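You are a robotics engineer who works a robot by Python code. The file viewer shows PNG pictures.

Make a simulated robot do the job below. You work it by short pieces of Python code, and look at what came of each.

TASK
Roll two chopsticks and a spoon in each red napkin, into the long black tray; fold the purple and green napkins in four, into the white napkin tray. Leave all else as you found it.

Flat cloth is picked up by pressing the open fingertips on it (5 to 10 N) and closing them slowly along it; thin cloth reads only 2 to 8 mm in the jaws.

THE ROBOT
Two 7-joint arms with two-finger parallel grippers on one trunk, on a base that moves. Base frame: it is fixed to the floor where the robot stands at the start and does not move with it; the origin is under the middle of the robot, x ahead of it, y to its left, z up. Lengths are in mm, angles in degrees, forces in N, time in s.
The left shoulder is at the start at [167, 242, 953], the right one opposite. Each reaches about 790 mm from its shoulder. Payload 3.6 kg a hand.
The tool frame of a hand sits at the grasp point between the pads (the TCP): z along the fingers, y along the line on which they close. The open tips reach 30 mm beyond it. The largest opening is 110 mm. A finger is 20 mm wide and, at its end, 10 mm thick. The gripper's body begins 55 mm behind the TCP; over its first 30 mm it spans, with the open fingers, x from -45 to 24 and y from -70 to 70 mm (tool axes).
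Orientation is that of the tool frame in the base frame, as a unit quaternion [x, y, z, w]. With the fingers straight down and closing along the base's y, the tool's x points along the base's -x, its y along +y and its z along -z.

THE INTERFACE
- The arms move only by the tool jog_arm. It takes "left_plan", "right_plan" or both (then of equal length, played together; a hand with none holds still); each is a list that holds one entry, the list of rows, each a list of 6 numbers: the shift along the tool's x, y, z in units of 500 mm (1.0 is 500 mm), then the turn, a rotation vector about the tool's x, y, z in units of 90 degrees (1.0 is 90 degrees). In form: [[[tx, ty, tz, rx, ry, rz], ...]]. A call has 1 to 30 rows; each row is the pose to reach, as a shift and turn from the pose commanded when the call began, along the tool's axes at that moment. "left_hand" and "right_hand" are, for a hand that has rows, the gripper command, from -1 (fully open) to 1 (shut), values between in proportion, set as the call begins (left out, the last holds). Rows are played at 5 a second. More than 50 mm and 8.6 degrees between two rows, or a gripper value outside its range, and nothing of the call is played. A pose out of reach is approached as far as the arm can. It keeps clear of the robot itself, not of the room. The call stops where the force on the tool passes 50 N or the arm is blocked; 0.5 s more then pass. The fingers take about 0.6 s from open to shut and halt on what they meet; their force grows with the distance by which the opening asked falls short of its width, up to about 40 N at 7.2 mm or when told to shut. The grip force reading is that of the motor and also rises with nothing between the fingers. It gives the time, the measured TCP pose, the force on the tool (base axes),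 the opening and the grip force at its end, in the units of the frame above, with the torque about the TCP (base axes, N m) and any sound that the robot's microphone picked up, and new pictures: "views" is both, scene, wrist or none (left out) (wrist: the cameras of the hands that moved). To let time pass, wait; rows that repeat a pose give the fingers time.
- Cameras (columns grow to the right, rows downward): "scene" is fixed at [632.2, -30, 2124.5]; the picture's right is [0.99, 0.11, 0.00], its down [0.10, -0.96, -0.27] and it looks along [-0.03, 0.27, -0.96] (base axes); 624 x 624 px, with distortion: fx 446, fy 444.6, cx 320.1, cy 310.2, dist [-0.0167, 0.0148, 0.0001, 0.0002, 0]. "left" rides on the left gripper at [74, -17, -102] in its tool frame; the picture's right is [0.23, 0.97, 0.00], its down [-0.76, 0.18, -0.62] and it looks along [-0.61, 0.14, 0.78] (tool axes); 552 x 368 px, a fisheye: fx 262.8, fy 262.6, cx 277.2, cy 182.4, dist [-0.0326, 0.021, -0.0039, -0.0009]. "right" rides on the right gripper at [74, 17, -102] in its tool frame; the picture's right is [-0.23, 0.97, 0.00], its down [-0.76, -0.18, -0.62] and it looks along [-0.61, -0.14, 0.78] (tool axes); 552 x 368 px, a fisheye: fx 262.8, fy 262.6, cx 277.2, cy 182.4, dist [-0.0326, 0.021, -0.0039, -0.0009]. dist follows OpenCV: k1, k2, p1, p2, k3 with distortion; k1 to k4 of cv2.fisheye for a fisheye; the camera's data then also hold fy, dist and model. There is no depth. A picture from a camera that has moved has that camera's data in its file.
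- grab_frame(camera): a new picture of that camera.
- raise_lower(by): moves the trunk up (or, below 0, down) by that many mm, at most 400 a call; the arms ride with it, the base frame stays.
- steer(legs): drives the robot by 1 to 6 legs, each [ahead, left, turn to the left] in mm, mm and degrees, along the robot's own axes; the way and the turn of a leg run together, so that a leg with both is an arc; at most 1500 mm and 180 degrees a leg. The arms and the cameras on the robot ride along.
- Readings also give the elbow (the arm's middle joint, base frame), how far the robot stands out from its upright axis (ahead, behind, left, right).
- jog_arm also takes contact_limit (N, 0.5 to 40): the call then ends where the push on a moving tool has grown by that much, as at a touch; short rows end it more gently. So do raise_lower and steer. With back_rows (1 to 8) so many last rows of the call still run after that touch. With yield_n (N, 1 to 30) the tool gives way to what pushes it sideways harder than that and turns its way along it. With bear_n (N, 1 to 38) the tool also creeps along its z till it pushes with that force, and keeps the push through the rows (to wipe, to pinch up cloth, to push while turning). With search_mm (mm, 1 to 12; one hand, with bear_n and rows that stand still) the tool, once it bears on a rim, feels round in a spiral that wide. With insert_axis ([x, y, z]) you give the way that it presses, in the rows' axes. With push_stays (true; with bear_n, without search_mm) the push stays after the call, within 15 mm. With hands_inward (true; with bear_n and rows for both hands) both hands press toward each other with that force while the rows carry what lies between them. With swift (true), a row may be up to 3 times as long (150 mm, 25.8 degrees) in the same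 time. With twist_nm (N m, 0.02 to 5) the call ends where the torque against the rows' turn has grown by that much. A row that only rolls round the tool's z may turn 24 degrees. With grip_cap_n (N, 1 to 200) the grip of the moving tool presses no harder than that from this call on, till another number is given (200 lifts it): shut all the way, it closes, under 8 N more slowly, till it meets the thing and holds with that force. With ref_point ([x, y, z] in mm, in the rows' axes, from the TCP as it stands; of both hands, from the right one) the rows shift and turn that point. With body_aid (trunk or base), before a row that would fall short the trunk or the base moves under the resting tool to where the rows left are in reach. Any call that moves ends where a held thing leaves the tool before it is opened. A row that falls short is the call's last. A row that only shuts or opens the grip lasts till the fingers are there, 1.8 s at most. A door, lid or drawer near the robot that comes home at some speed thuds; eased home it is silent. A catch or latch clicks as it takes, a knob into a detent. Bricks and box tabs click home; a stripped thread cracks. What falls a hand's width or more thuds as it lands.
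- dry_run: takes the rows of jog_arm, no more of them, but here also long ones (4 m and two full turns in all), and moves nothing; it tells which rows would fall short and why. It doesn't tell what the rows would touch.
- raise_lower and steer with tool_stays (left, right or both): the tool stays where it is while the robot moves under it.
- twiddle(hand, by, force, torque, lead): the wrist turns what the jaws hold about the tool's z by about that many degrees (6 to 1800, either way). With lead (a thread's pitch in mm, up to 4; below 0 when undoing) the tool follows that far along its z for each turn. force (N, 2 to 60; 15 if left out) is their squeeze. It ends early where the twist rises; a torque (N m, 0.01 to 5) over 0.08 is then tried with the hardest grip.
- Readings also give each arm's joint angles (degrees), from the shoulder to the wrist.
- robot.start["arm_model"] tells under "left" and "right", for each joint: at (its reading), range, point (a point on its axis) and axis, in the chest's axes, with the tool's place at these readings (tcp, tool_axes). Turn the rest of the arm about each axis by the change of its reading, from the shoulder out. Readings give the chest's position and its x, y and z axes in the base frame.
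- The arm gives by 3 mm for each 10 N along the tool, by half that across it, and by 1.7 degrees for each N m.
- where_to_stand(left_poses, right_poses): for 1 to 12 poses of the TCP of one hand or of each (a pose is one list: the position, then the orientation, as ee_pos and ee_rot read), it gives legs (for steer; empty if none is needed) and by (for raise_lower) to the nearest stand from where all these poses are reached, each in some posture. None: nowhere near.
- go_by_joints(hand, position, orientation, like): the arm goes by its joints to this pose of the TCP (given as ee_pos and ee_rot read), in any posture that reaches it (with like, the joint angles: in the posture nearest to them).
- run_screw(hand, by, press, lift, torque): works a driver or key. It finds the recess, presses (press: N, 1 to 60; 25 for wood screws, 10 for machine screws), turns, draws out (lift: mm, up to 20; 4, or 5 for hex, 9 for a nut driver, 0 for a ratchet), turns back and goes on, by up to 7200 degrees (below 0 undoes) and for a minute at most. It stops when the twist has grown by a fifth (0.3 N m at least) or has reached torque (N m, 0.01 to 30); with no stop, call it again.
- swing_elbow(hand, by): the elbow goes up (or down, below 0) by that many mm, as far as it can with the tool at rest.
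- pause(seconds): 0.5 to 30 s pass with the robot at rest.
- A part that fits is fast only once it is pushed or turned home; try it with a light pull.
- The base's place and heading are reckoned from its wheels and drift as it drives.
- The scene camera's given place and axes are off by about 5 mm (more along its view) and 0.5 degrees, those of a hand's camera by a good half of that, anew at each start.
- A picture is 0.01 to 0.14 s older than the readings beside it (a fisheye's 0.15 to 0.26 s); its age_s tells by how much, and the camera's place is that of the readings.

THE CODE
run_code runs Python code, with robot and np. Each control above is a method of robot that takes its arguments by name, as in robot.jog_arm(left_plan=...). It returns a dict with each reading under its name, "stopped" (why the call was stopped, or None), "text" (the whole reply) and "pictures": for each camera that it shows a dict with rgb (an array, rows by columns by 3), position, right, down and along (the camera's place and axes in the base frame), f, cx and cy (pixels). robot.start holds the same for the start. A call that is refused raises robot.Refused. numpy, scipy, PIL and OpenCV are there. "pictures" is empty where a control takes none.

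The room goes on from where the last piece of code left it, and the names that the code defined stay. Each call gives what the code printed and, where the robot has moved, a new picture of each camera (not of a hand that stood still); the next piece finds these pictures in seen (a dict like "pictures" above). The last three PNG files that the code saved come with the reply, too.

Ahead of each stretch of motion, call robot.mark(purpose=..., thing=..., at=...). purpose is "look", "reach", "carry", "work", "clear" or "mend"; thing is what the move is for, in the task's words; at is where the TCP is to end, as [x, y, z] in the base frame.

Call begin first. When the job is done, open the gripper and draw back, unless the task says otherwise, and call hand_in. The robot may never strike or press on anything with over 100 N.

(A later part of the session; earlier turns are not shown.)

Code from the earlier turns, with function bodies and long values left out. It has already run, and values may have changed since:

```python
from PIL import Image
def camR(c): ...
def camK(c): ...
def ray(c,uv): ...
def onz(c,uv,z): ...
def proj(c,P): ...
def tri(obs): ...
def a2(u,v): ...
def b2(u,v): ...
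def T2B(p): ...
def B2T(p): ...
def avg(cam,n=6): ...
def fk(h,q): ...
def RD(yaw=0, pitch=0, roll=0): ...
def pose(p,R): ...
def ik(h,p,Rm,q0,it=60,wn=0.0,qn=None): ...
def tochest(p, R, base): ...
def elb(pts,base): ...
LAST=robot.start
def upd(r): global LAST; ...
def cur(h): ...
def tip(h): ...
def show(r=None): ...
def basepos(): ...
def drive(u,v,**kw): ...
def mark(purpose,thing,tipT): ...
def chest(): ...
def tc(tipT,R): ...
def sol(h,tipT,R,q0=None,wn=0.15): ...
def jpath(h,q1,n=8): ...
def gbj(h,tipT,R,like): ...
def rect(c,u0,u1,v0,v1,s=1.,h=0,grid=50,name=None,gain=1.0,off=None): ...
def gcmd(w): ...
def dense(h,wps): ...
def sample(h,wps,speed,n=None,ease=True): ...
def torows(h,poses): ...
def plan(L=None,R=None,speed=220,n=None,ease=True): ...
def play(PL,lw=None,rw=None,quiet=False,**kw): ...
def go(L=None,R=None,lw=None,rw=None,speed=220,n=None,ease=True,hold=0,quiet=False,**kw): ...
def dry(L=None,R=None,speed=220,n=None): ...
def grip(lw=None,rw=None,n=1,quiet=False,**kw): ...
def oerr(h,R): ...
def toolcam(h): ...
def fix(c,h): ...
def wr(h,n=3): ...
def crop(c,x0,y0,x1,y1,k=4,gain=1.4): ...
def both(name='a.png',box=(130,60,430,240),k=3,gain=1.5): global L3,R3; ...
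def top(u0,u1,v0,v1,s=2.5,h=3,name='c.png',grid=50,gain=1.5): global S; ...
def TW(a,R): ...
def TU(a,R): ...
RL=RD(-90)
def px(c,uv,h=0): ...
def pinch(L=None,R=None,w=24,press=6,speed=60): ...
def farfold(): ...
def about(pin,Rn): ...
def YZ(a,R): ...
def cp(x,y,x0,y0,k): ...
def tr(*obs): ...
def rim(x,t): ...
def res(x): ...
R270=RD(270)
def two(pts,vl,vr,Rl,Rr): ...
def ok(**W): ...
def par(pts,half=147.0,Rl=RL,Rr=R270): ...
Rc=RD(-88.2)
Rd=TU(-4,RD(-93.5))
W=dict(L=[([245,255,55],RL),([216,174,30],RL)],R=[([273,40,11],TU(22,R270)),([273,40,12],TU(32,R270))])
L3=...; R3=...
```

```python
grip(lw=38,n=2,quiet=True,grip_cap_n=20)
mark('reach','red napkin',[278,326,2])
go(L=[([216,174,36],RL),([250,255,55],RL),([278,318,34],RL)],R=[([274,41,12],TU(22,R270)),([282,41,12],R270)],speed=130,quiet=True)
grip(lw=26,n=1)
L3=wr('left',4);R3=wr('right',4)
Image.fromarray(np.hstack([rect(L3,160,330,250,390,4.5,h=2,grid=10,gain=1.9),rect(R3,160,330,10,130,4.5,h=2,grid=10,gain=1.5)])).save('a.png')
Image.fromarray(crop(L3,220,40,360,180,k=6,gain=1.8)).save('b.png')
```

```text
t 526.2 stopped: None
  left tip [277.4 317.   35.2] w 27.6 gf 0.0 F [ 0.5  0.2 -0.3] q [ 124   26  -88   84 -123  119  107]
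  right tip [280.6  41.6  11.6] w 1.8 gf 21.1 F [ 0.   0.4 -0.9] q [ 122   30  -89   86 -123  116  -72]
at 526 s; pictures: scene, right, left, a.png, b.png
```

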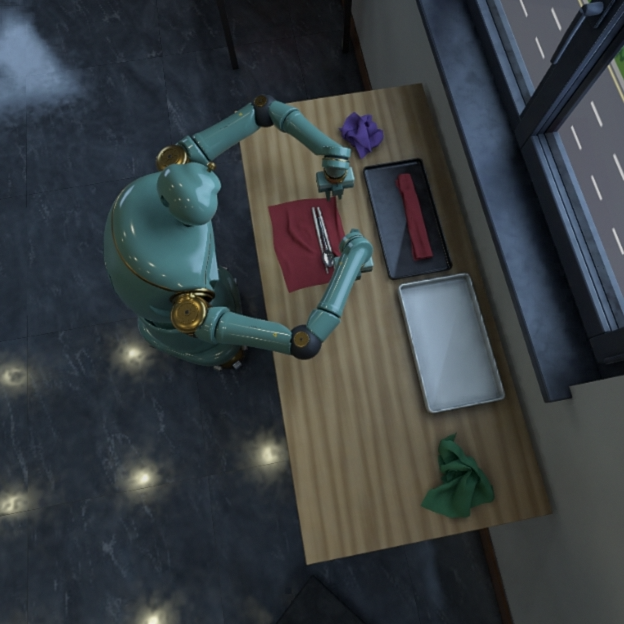

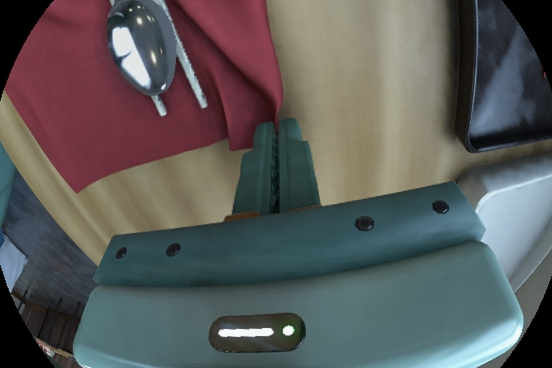

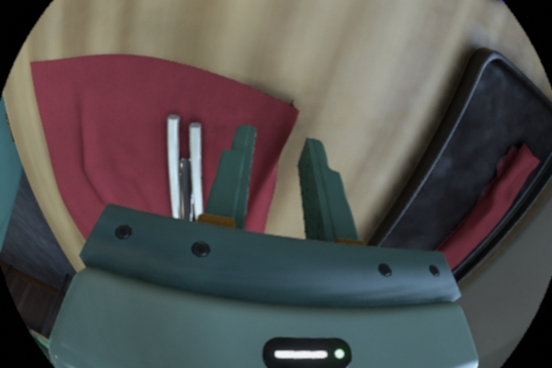

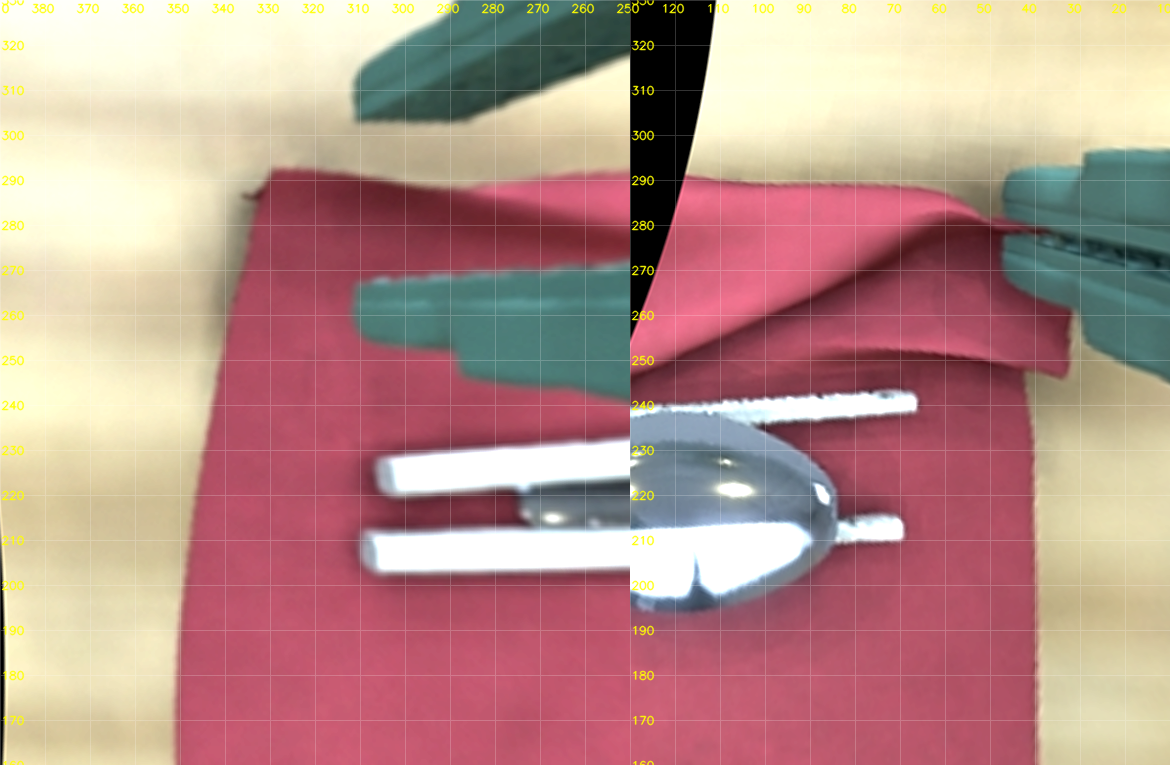

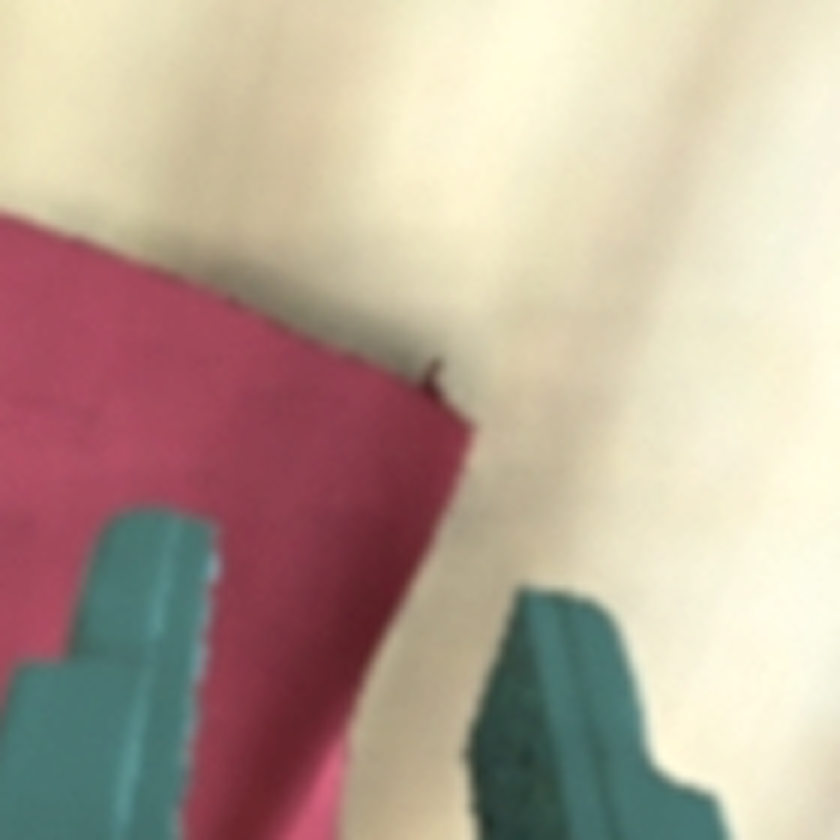

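```python
go(L=[([286,325,22],RL)],speed=80,quiet=True)
pinch(L=([286,325,3],RL),w=26)
mark('work','red napkin',[190,186,16])
W=dict(L=[([272,328,30],TW(5,RL)),([238,331,48],TW(14,RL)),([205,332,36],TW(23,RL)),([188,332,16],TW(28,RL))],
       R=[([278,42,36],TW(5,R270)),([247,44,52],TW(14,R270)),([214,45,40],TW(23,R270)),([198,45,20],TW(28,R270))])
if LAST['left_width']>1 and ok(**W):
    go(**W,lw=0,rw=0,grip_cap_n=20,speed=55,hold=1)
both('a.png',box=(130,0,430,220),k=3,gain=1.3)
top(20,320,10,420,3,name='top2.png',gain=1.3,grid=20)
```

```text
t 531.3 stopped: None
  left tip [286.8 323.1   1.4] w 2.1 gf 9.5 F [0.2 0.3 5.7] q [ 120   27  -88   84 -124  116  108]
  right tip [279.9  40.5  12.2] w 1.8 gf 20.9 F [-0.1  0.  -0.7] q [ 122   30  -89   86 -123  116  -72]
5 every row is in reach
t 534.7 stopped: None
  left tip [188.2 332.1  12. ] w 1.8 gf 19.8 F [-0.1  0.8  0. ] q [ 119   42  -87  133 -148  113  143]
  right tip [198.6  46.3  18.9] w 1.8 gf 20.6 F [-0.1 -0.8  1. ] q [ 120   43  -86  132 -147  113  -39]
at 535 s; pictures: scene, right, left, a.png, top2.png
```

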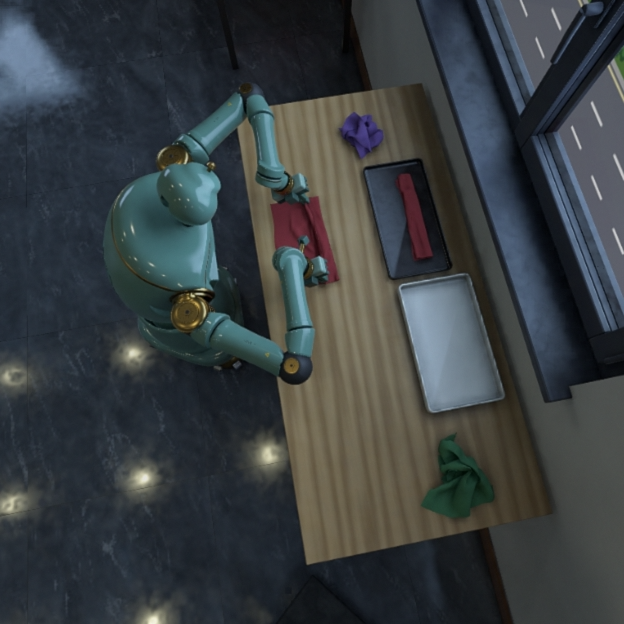

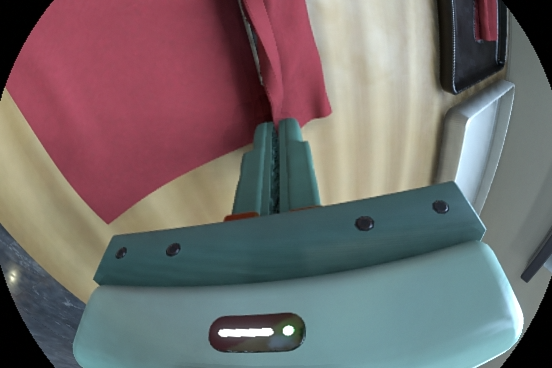

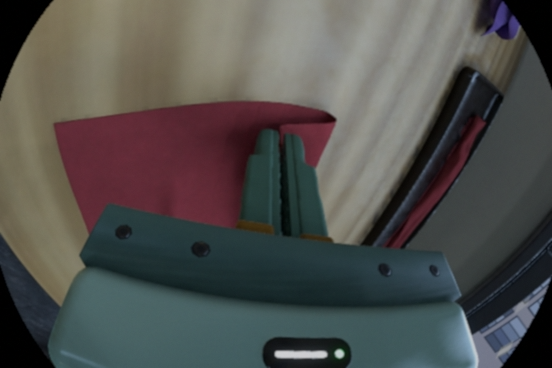

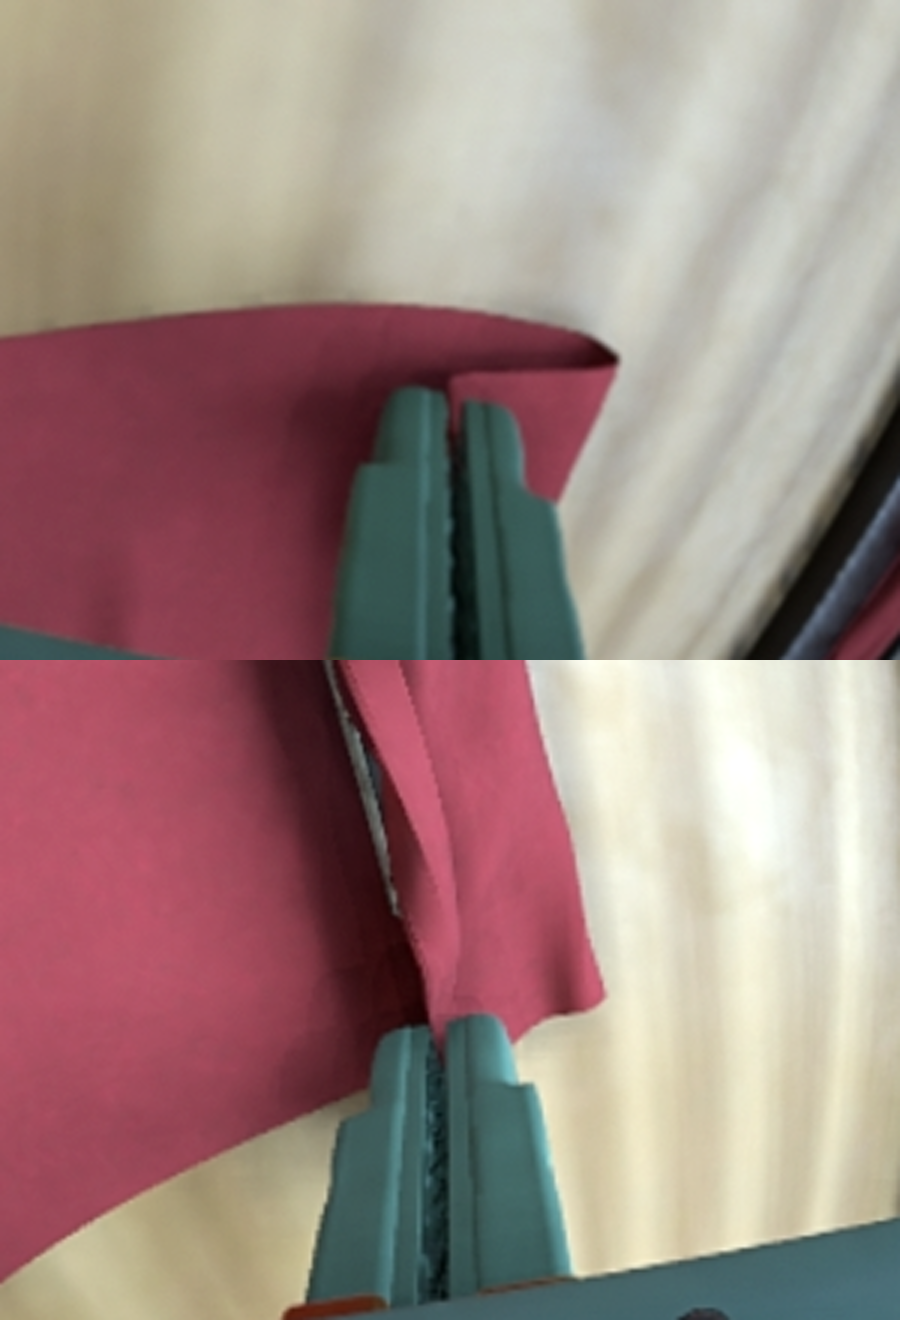

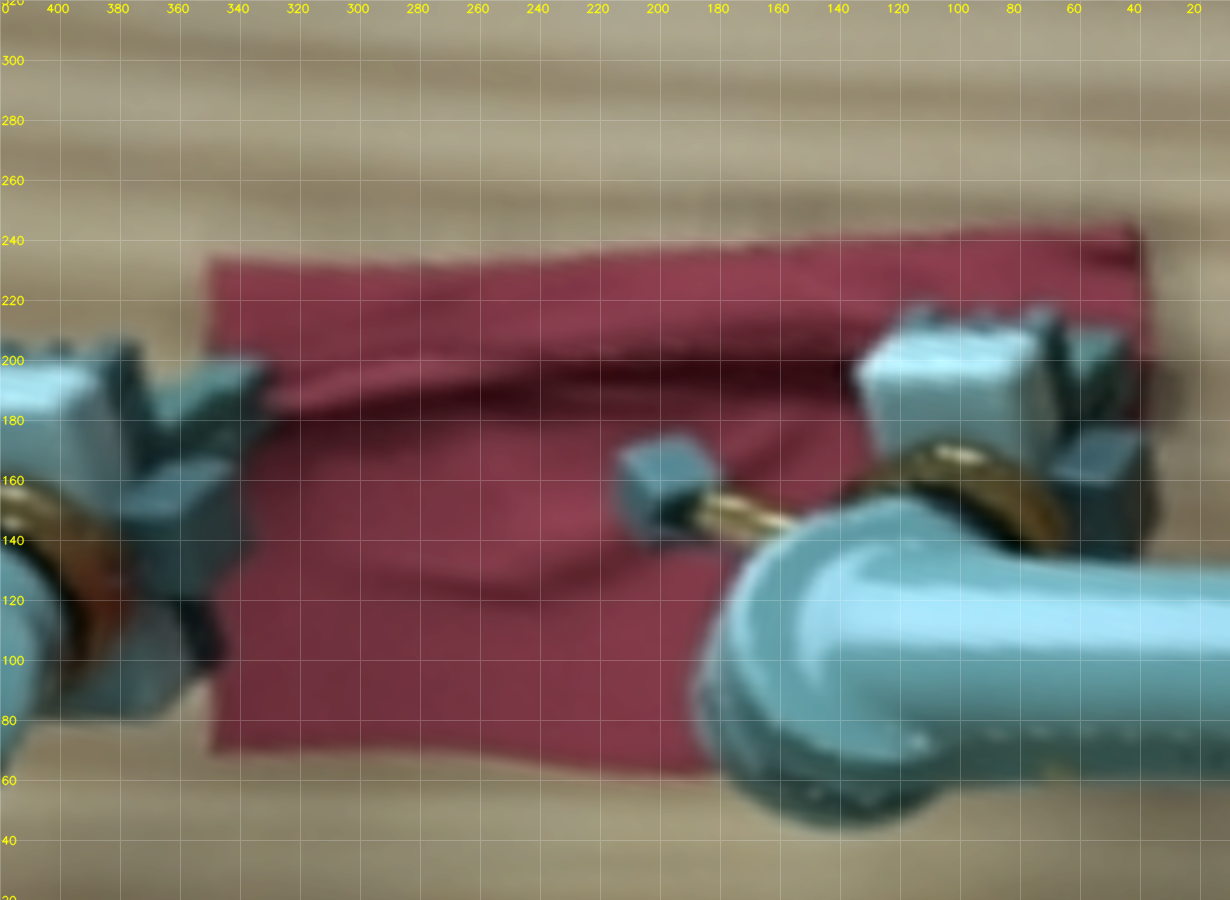

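```python
go(L=[([186,332,11],TW(28,RL))],R=[([193,45,13],TW(28,R270))],speed=30,quiet=True)
grip(lw=24,rw=24,n=2,quiet=True)
mark('reach','red napkin',[90,190,2])
W=dict(L=[([176,332,34],TW(24,RL)),([130,334,52],TW(10,RL)),([88,336,32],RL)],R=[([183,45,36],TW(24,R270)),([140,43,54],TW(10,R270)),([98,41,32],R270)])
if ok(**W):
    go(**W,speed=130)
    L3=wr('left',4);R3=wr('right',4)
    Image.fromarray(np.hstack([rect(L3,40,260,270,390,4.5,h=2,grid=10,gain=1.8),rect(R3,40,260,0,120,4.5,h=2,grid=10,gain=1.5)])).save('a.png')
    top(20,320,10,420,3,name='top2.png',gain=1.3,grid=20)
```

```text
5 every row is in reach
t 538.3 stopped: None
  left tip [ 90.2 336.5  31.6] w 24.0 gf 0.0 F [-1.2  0.2 -0.4] q [ 119   42  -77  131 -121  124  137]
  right tip [97.7 39.9 31.8] w 23.9 gf 0.0 F [ 0.9  0.5 -0.5] q [ 120   43  -78  130 -119  123  -44]
at 538 s; pictures: scene, right, left, a.png, top2.png
```

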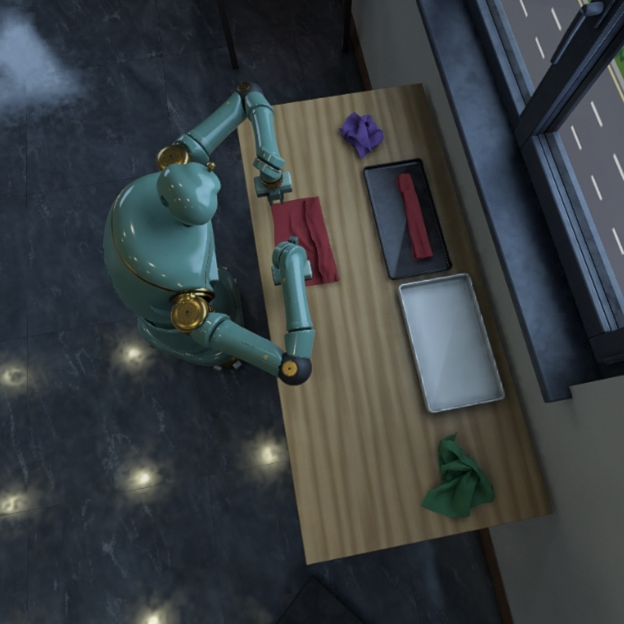

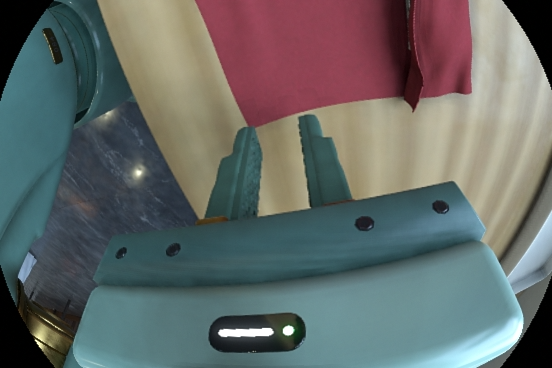

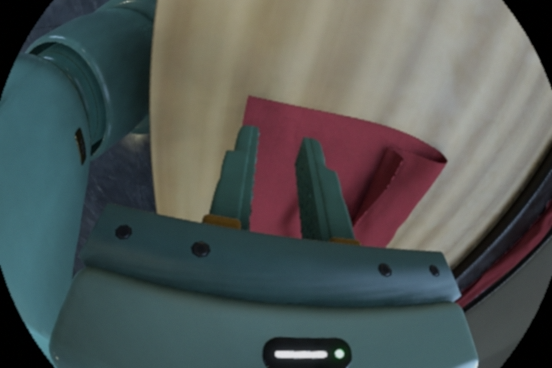

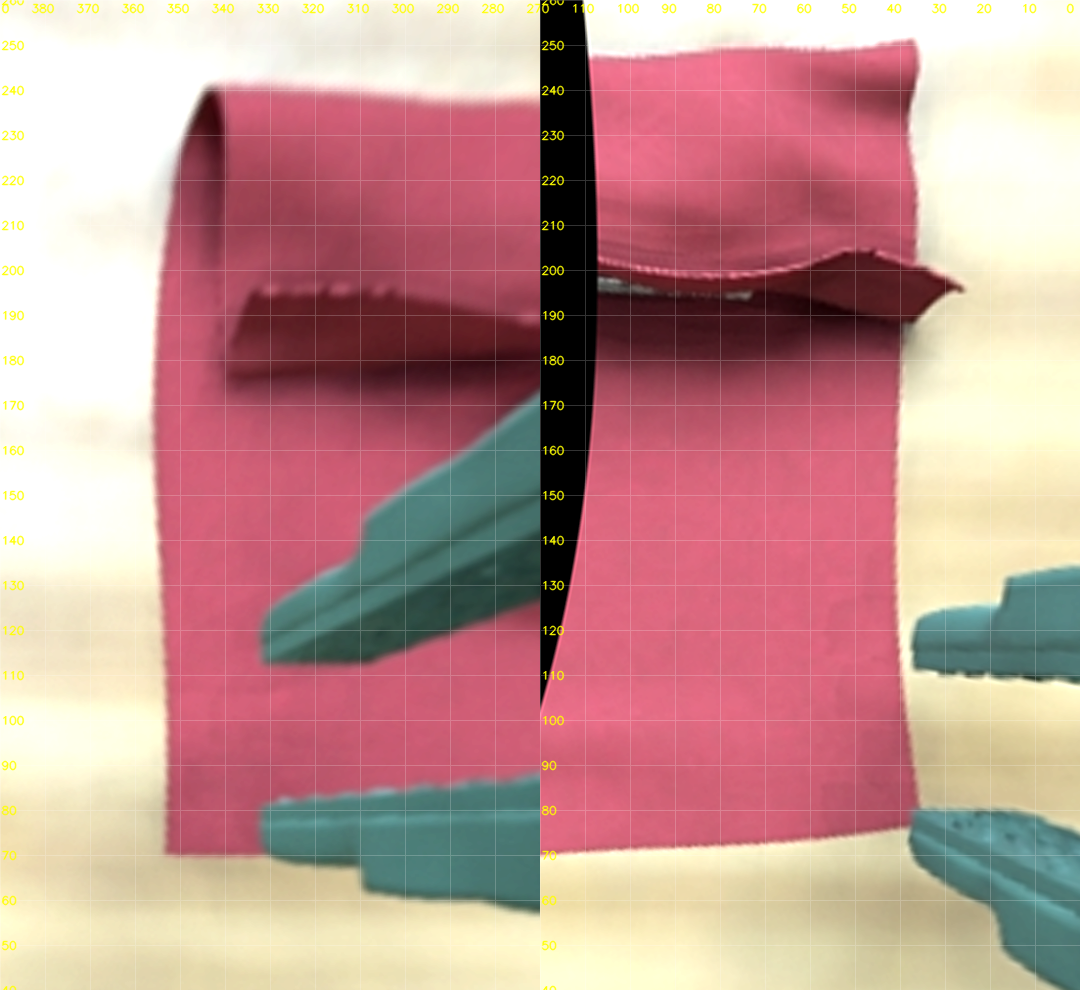

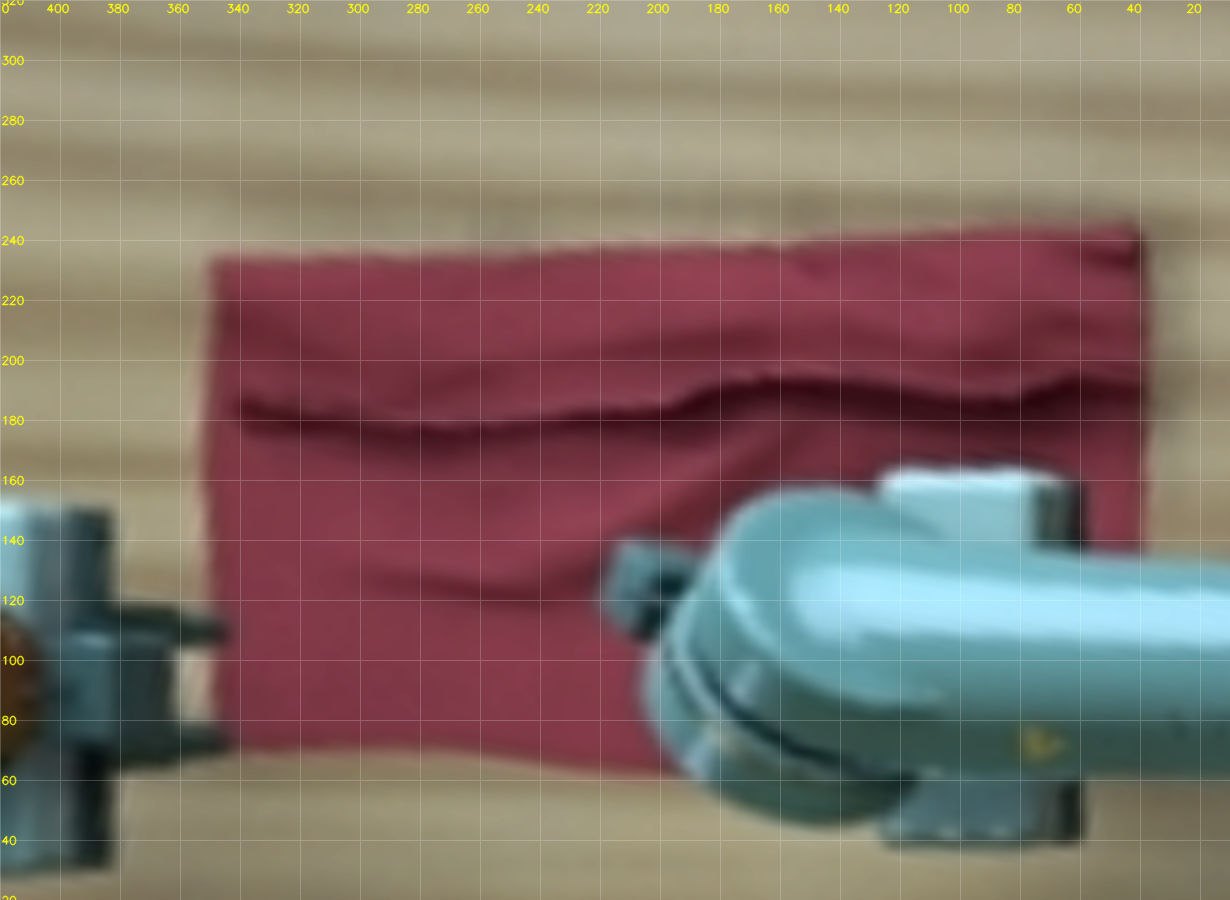

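```python
go(L=[([86,341,14],RL)],R=[([93,47,14],R270)],speed=70,quiet=True)
pinch(L=([86,341,3],RL),R=([93,47,3],R270),w=24)
mark('work','red napkin',[288,193,16])
W=dict(L=[([105,339,42],TW(-5,RL)),([172,338,80],TW(-10,RL)),([240,338,64],TW(-16,RL)),([275,338,36],TW(-20,RL)),([290,338,18],TW(-22,RL))],
       R=[([110,48,40],TW(-5,R270)),([172,49,76],TW(-10,R270)),([234,49,62],TW(-16,R270)),([266,49,36],TW(-20,R270)),([280,49,18],TW(-22,R270))])
if LAST['left_width']>1 and LAST['right_width']>1 and ok(**W):
    go(**W,lw=0,rw=0,grip_cap_n=20,speed=75,hold=1)
both('a.png',box=(130,0,430,220),k=3,gain=1.4)
top(120,340,10,420,3,name='top2.png',gain=1.3,grid=20)
```

```text
t 543.3 stopped: None
  left tip [ 84.2 340.2   1. ] w 2.1 gf 9.5 F [0.5 0.6 6.6] q [ 114   43  -79  134 -124  121  140]
  right tip [93.1 48.9  0.9] w 1.8 gf 9.4 F [-0.3 -0.3  7.2] q [ 116   42  -81  132 -123  120  -40]
8 every row is in reach
t 547.9 stopped: None
  left tip [290.3 337.5  16.2] w 1.9 gf 20.7 F [0.2 0.3 0.4] q [ 125   13 -103   50 -114  136   75]
  right tip [282.   47.9  16.1] w 1.6 gf 18.8 F [ 0.3  0.  -0.4] q [ 125   16 -102   55 -111  133  -99]
at 549 s; pictures: scene, right, left, a.png, top2.png
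```

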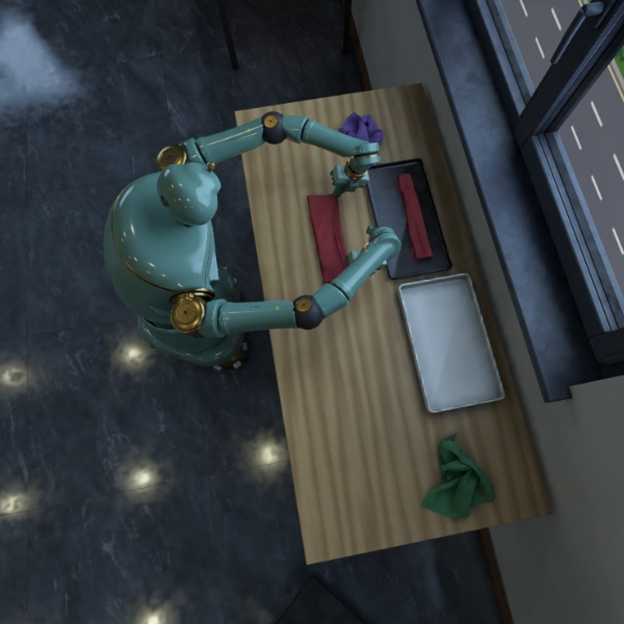

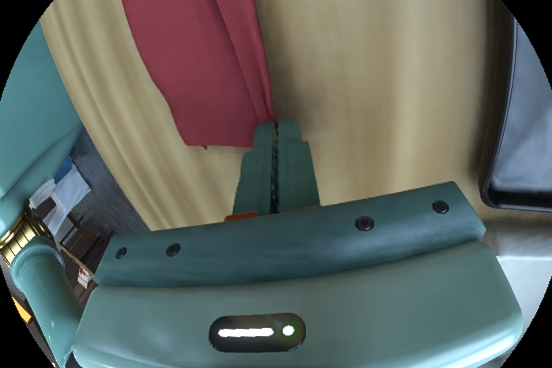

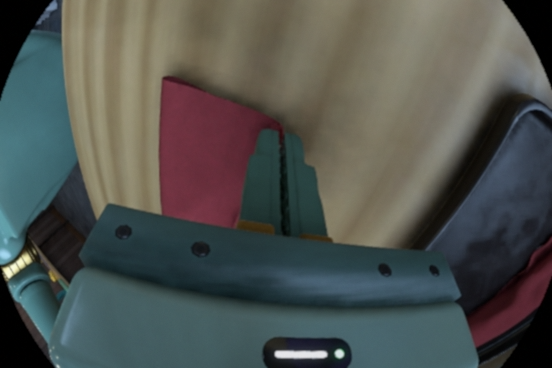

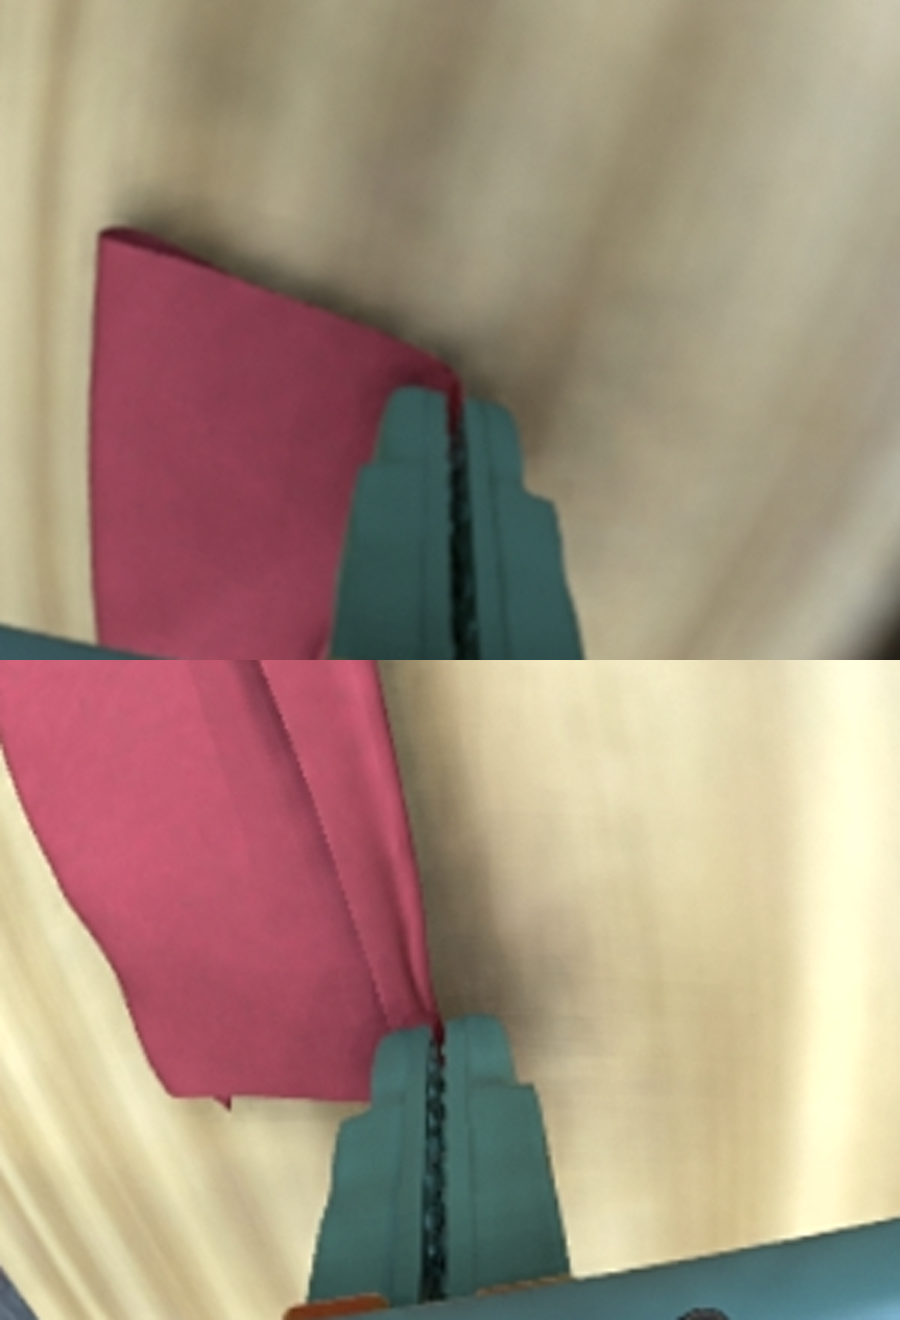

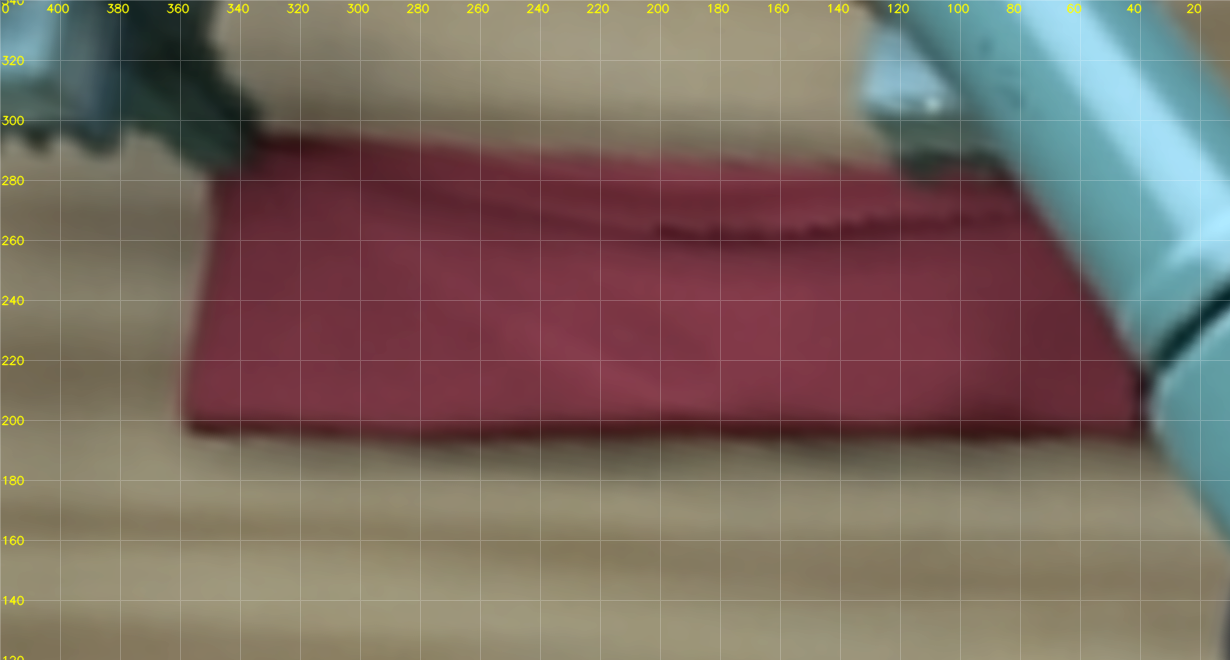

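```python
go(L=[([294,337,9],TW(-22,RL))],R=[([285,49,9],TW(-22,R270))],speed=40,quiet=True)
grip(lw=22,rw=22,n=2,quiet=True)
mark('reach','red napkin roll',[217,195,3])
W=dict(L=[([310,337,22],TW(-20,RL)),([290,340,52],TW(-10,RL)),([215,343,42],RL)],R=[([301,49,22],TW(-20,R270)),([282,48,52],TW(-10,R270)),([220,46,42],R270)])
if ok(**W):
    go(**W,speed=110,quiet=True)
    grip(lw=58,rw=62,n=2)
    L3=wr('left',4);R3=wr('right',4)
    Image.fromarray(np.hstack([rect(L3,170,330,270,390,4.5,h=8,grid=10,gain=1.8),rect(R3,170,330,0,120,4.5,h=8,grid=10,gain=1.5)])).save('a.png')
    Image.fromarray(np.vstack([crop(L3,170,40,390,200,k=4,gain=1.9),crop(R3,170,0,390,160,k=4,gain=1.5)])).save('b.png')
```

```text
5 every row is in reach
t 553.3 stopped: None
  left tip [213.7 343.4  40.5] w 57.8 gf 0.1 F [ 0.1  0.7 -0.1] q [ 124   37  -86  103 -121  120  116]
  right tip [220.1  45.   41.3] w 61.4 gf 0.0 F [0.1 0.1 0.5] q [ 126   35  -88  102 -120  120  -63]
at 553 s; pictures: scene, right, left, a.png, b.png
```

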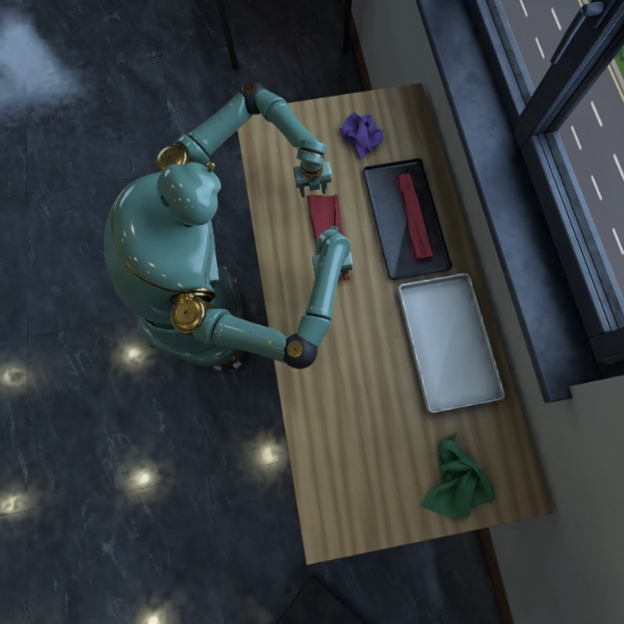

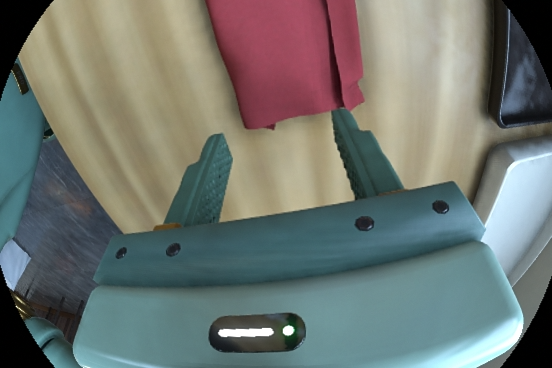

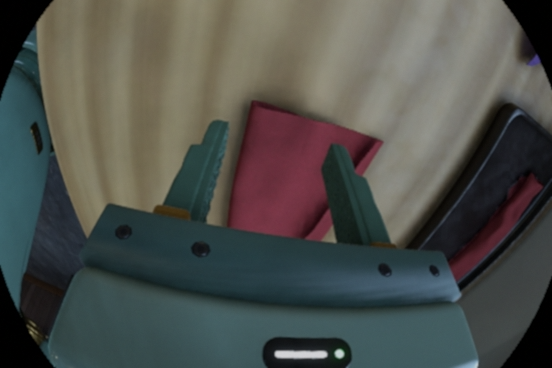

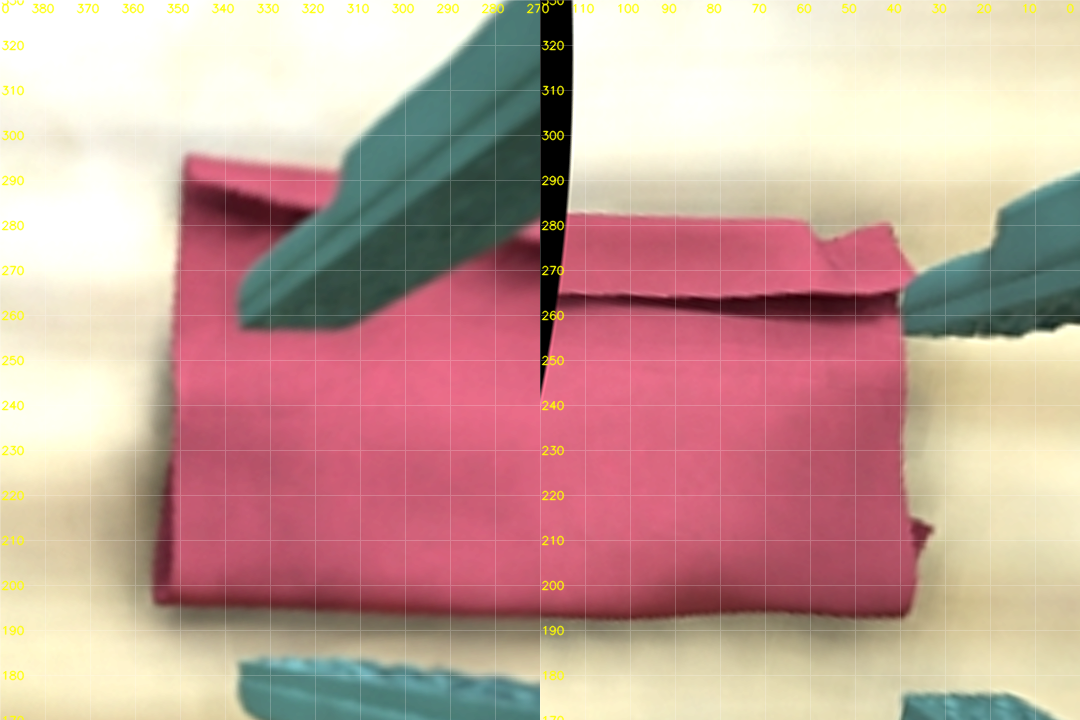

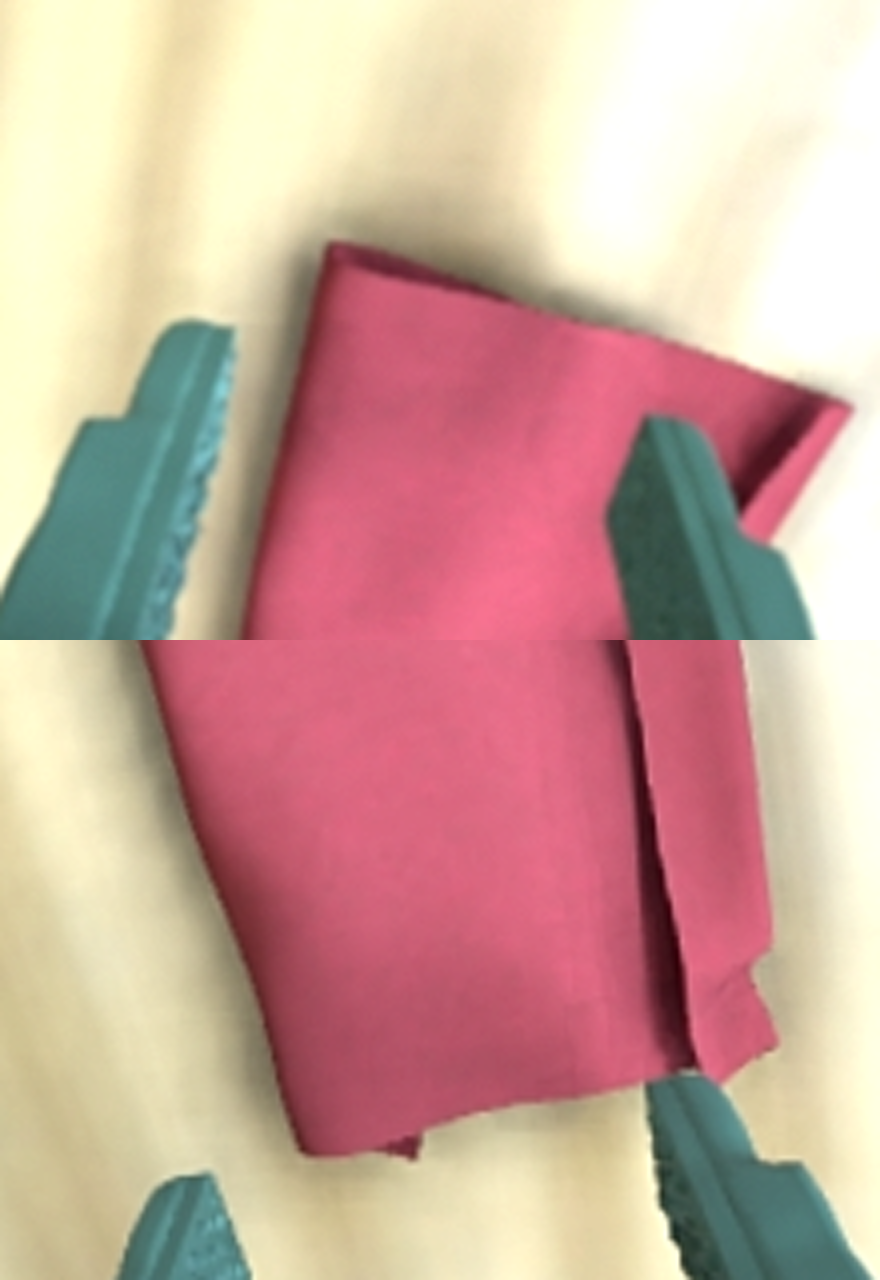

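```python
go(L=[([216,338,24],RL)],R=[([219,72,24],R270)],lw=48,rw=60,speed=70,hold=1,quiet=True)
go(L=[([216,338,2.2],RL)],R=[([219,72,2.5],R270)],speed=40,hold=1,contact_limit=3)
grip(lw=26,rw=30,n=4,grip_cap_n=4)
L3=wr('left',3);R3=wr('right',3)
Image.fromarray(np.vstack([crop(L3,170,40,390,200,k=4,gain=1.9),crop(R3,170,0,390,210,k=4,gain=1.4)])).save('b.png')
```

```text
t 556.0 stopped: None
  left tip [214.5 339.2   0.4] w 47.6 gf 0.0 F [-0.3  0.1  0.6] q [ 120   36  -87  104 -123  116  119]
  right tip [220.2  73.5   2.1] w 59.6 gf 0.1 F [0.2 0.7 0.6] q [ 120   32  -88  101 -122  115  -57]
t 559.0 stopped: None
  left tip [214.3 339.4   0.2] w 26.6 gf 0.1 F [ 0.7 -0.4  1. ] q [ 120   36  -87  104 -123  116  119]
  right tip [220.3  73.6   2.3] w 29.7 gf 0.3 F [-0.1 -0.5 -0.7] q [ 120   32  -88  102 -122  115  -57]
at 559 s; pictures: scene, right, left, b.png
```

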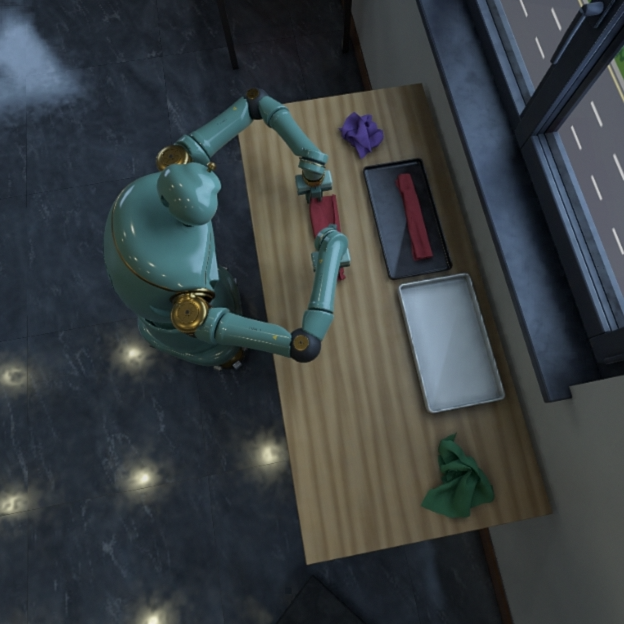

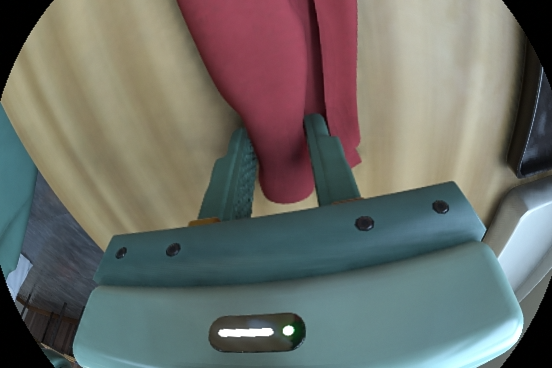

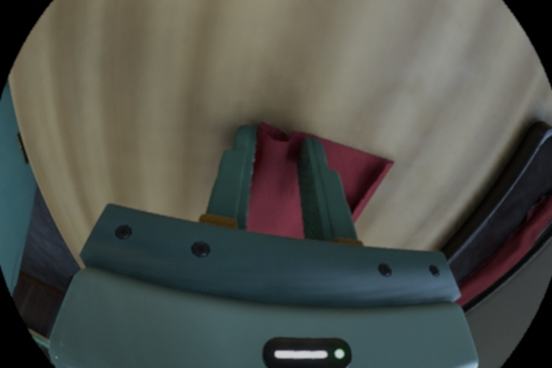

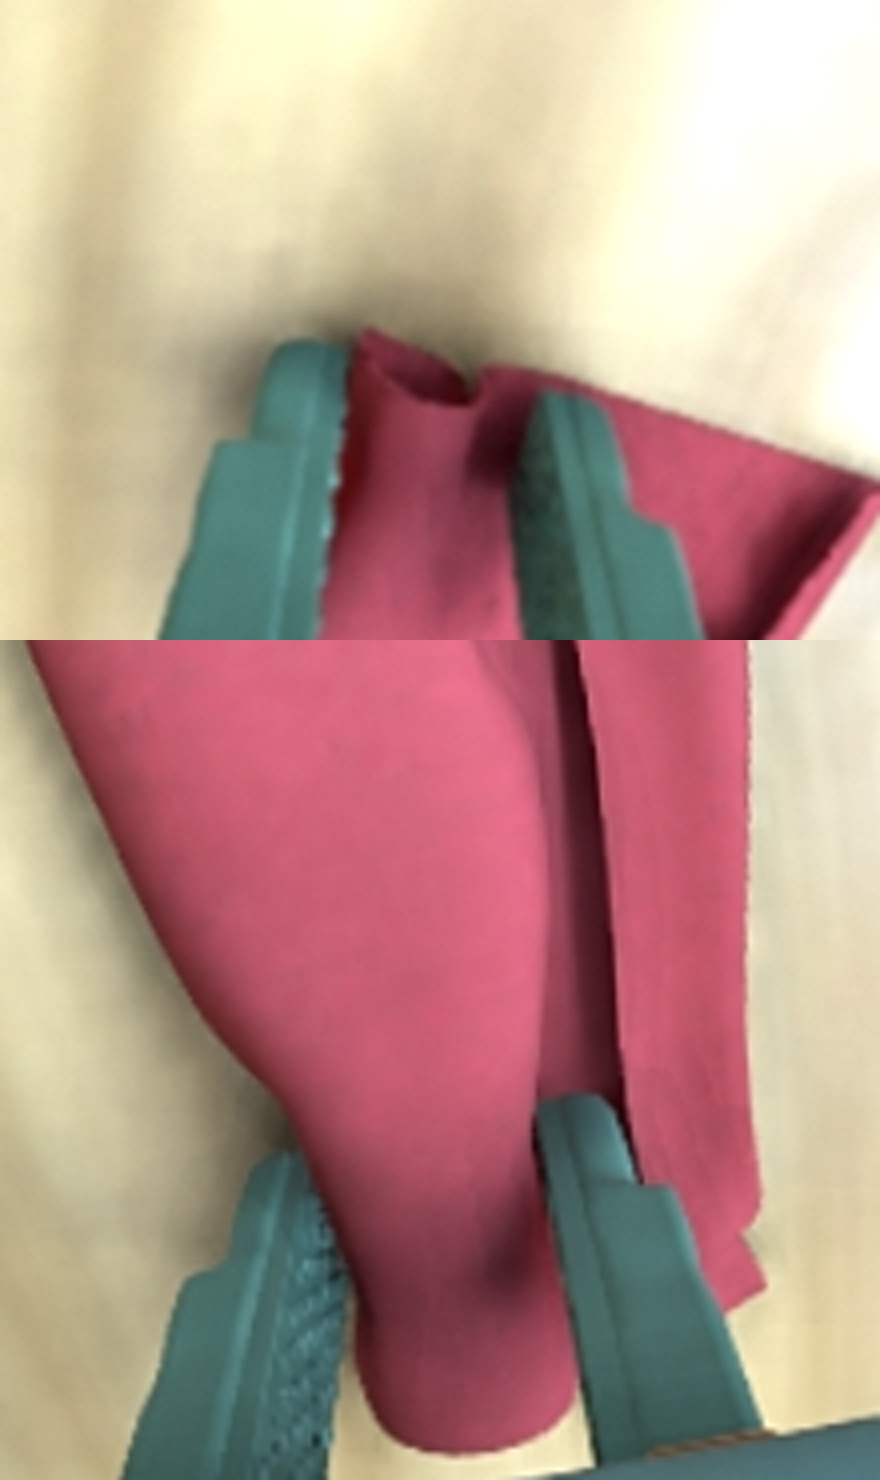

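```python
go(R=[([220,72,3.5],R270),([220,45.5,3],R270)],rw=36,speed=45,hold=1,quiet=True)
go(R=[([220,45.5,1.8],R270)],L=[([214.5,339,1.5],RL)],speed=30,quiet=True)
grip(lw=0,rw=0,n=3,grip_cap_n=7)
R3=wr('right',3);a=crop(R3,170,0,390,190,k=4,gain=1.4)
mark('carry','red napkin roll',[217,192,45])
tl,tr_=tip('left'),tip('right')
go(L=[([tl[0]+2,tl[1],45],RL)],R=[([tr_[0]-2,tr_[1],45],R270)],speed=45,hold=3)
L3=wr('left',3);R3=wr('right',3)
Image.fromarray(np.vstack([a,crop(R3,170,0,390,180,k=4,gain=1.4)])).save('b.png')
Image.fromarray(crop(L3,170,40,390,200,k=4,gain=1.9)).save('a.png')
top(120,340,10,420,3,h=45,name='top2.png',gain=1.3,grid=20)
```

```text
t 565.9 stopped: None
  left tip [215.4 338.8   3.8] w 4.9 gf 9.7 F [-0.3  0.4 -0.4] q [ 120   36  -87  104 -123  117  119]
  right tip [219.8  47.3   2.6] w 5.6 gf 9.0 F [ 0.6 -0.7  1. ] q [ 121   36  -88  103 -122  115  -60]
t 567.8 stopped: None
  left tip [214.9 339.   43. ] w 4.9 gf 9.5 F [ 0.6 -0.7 -0.2] q [ 125   36  -86  102 -121  121  116]
  right tip [217.1  47.8  44.6] w 5.5 gf 8.5 F [-0.3 -0.3 -0.9] q [ 126   35  -88  102 -120  119  -62]
at 568 s; pictures: scene, right, left, b.png, a.png, top2.png
```

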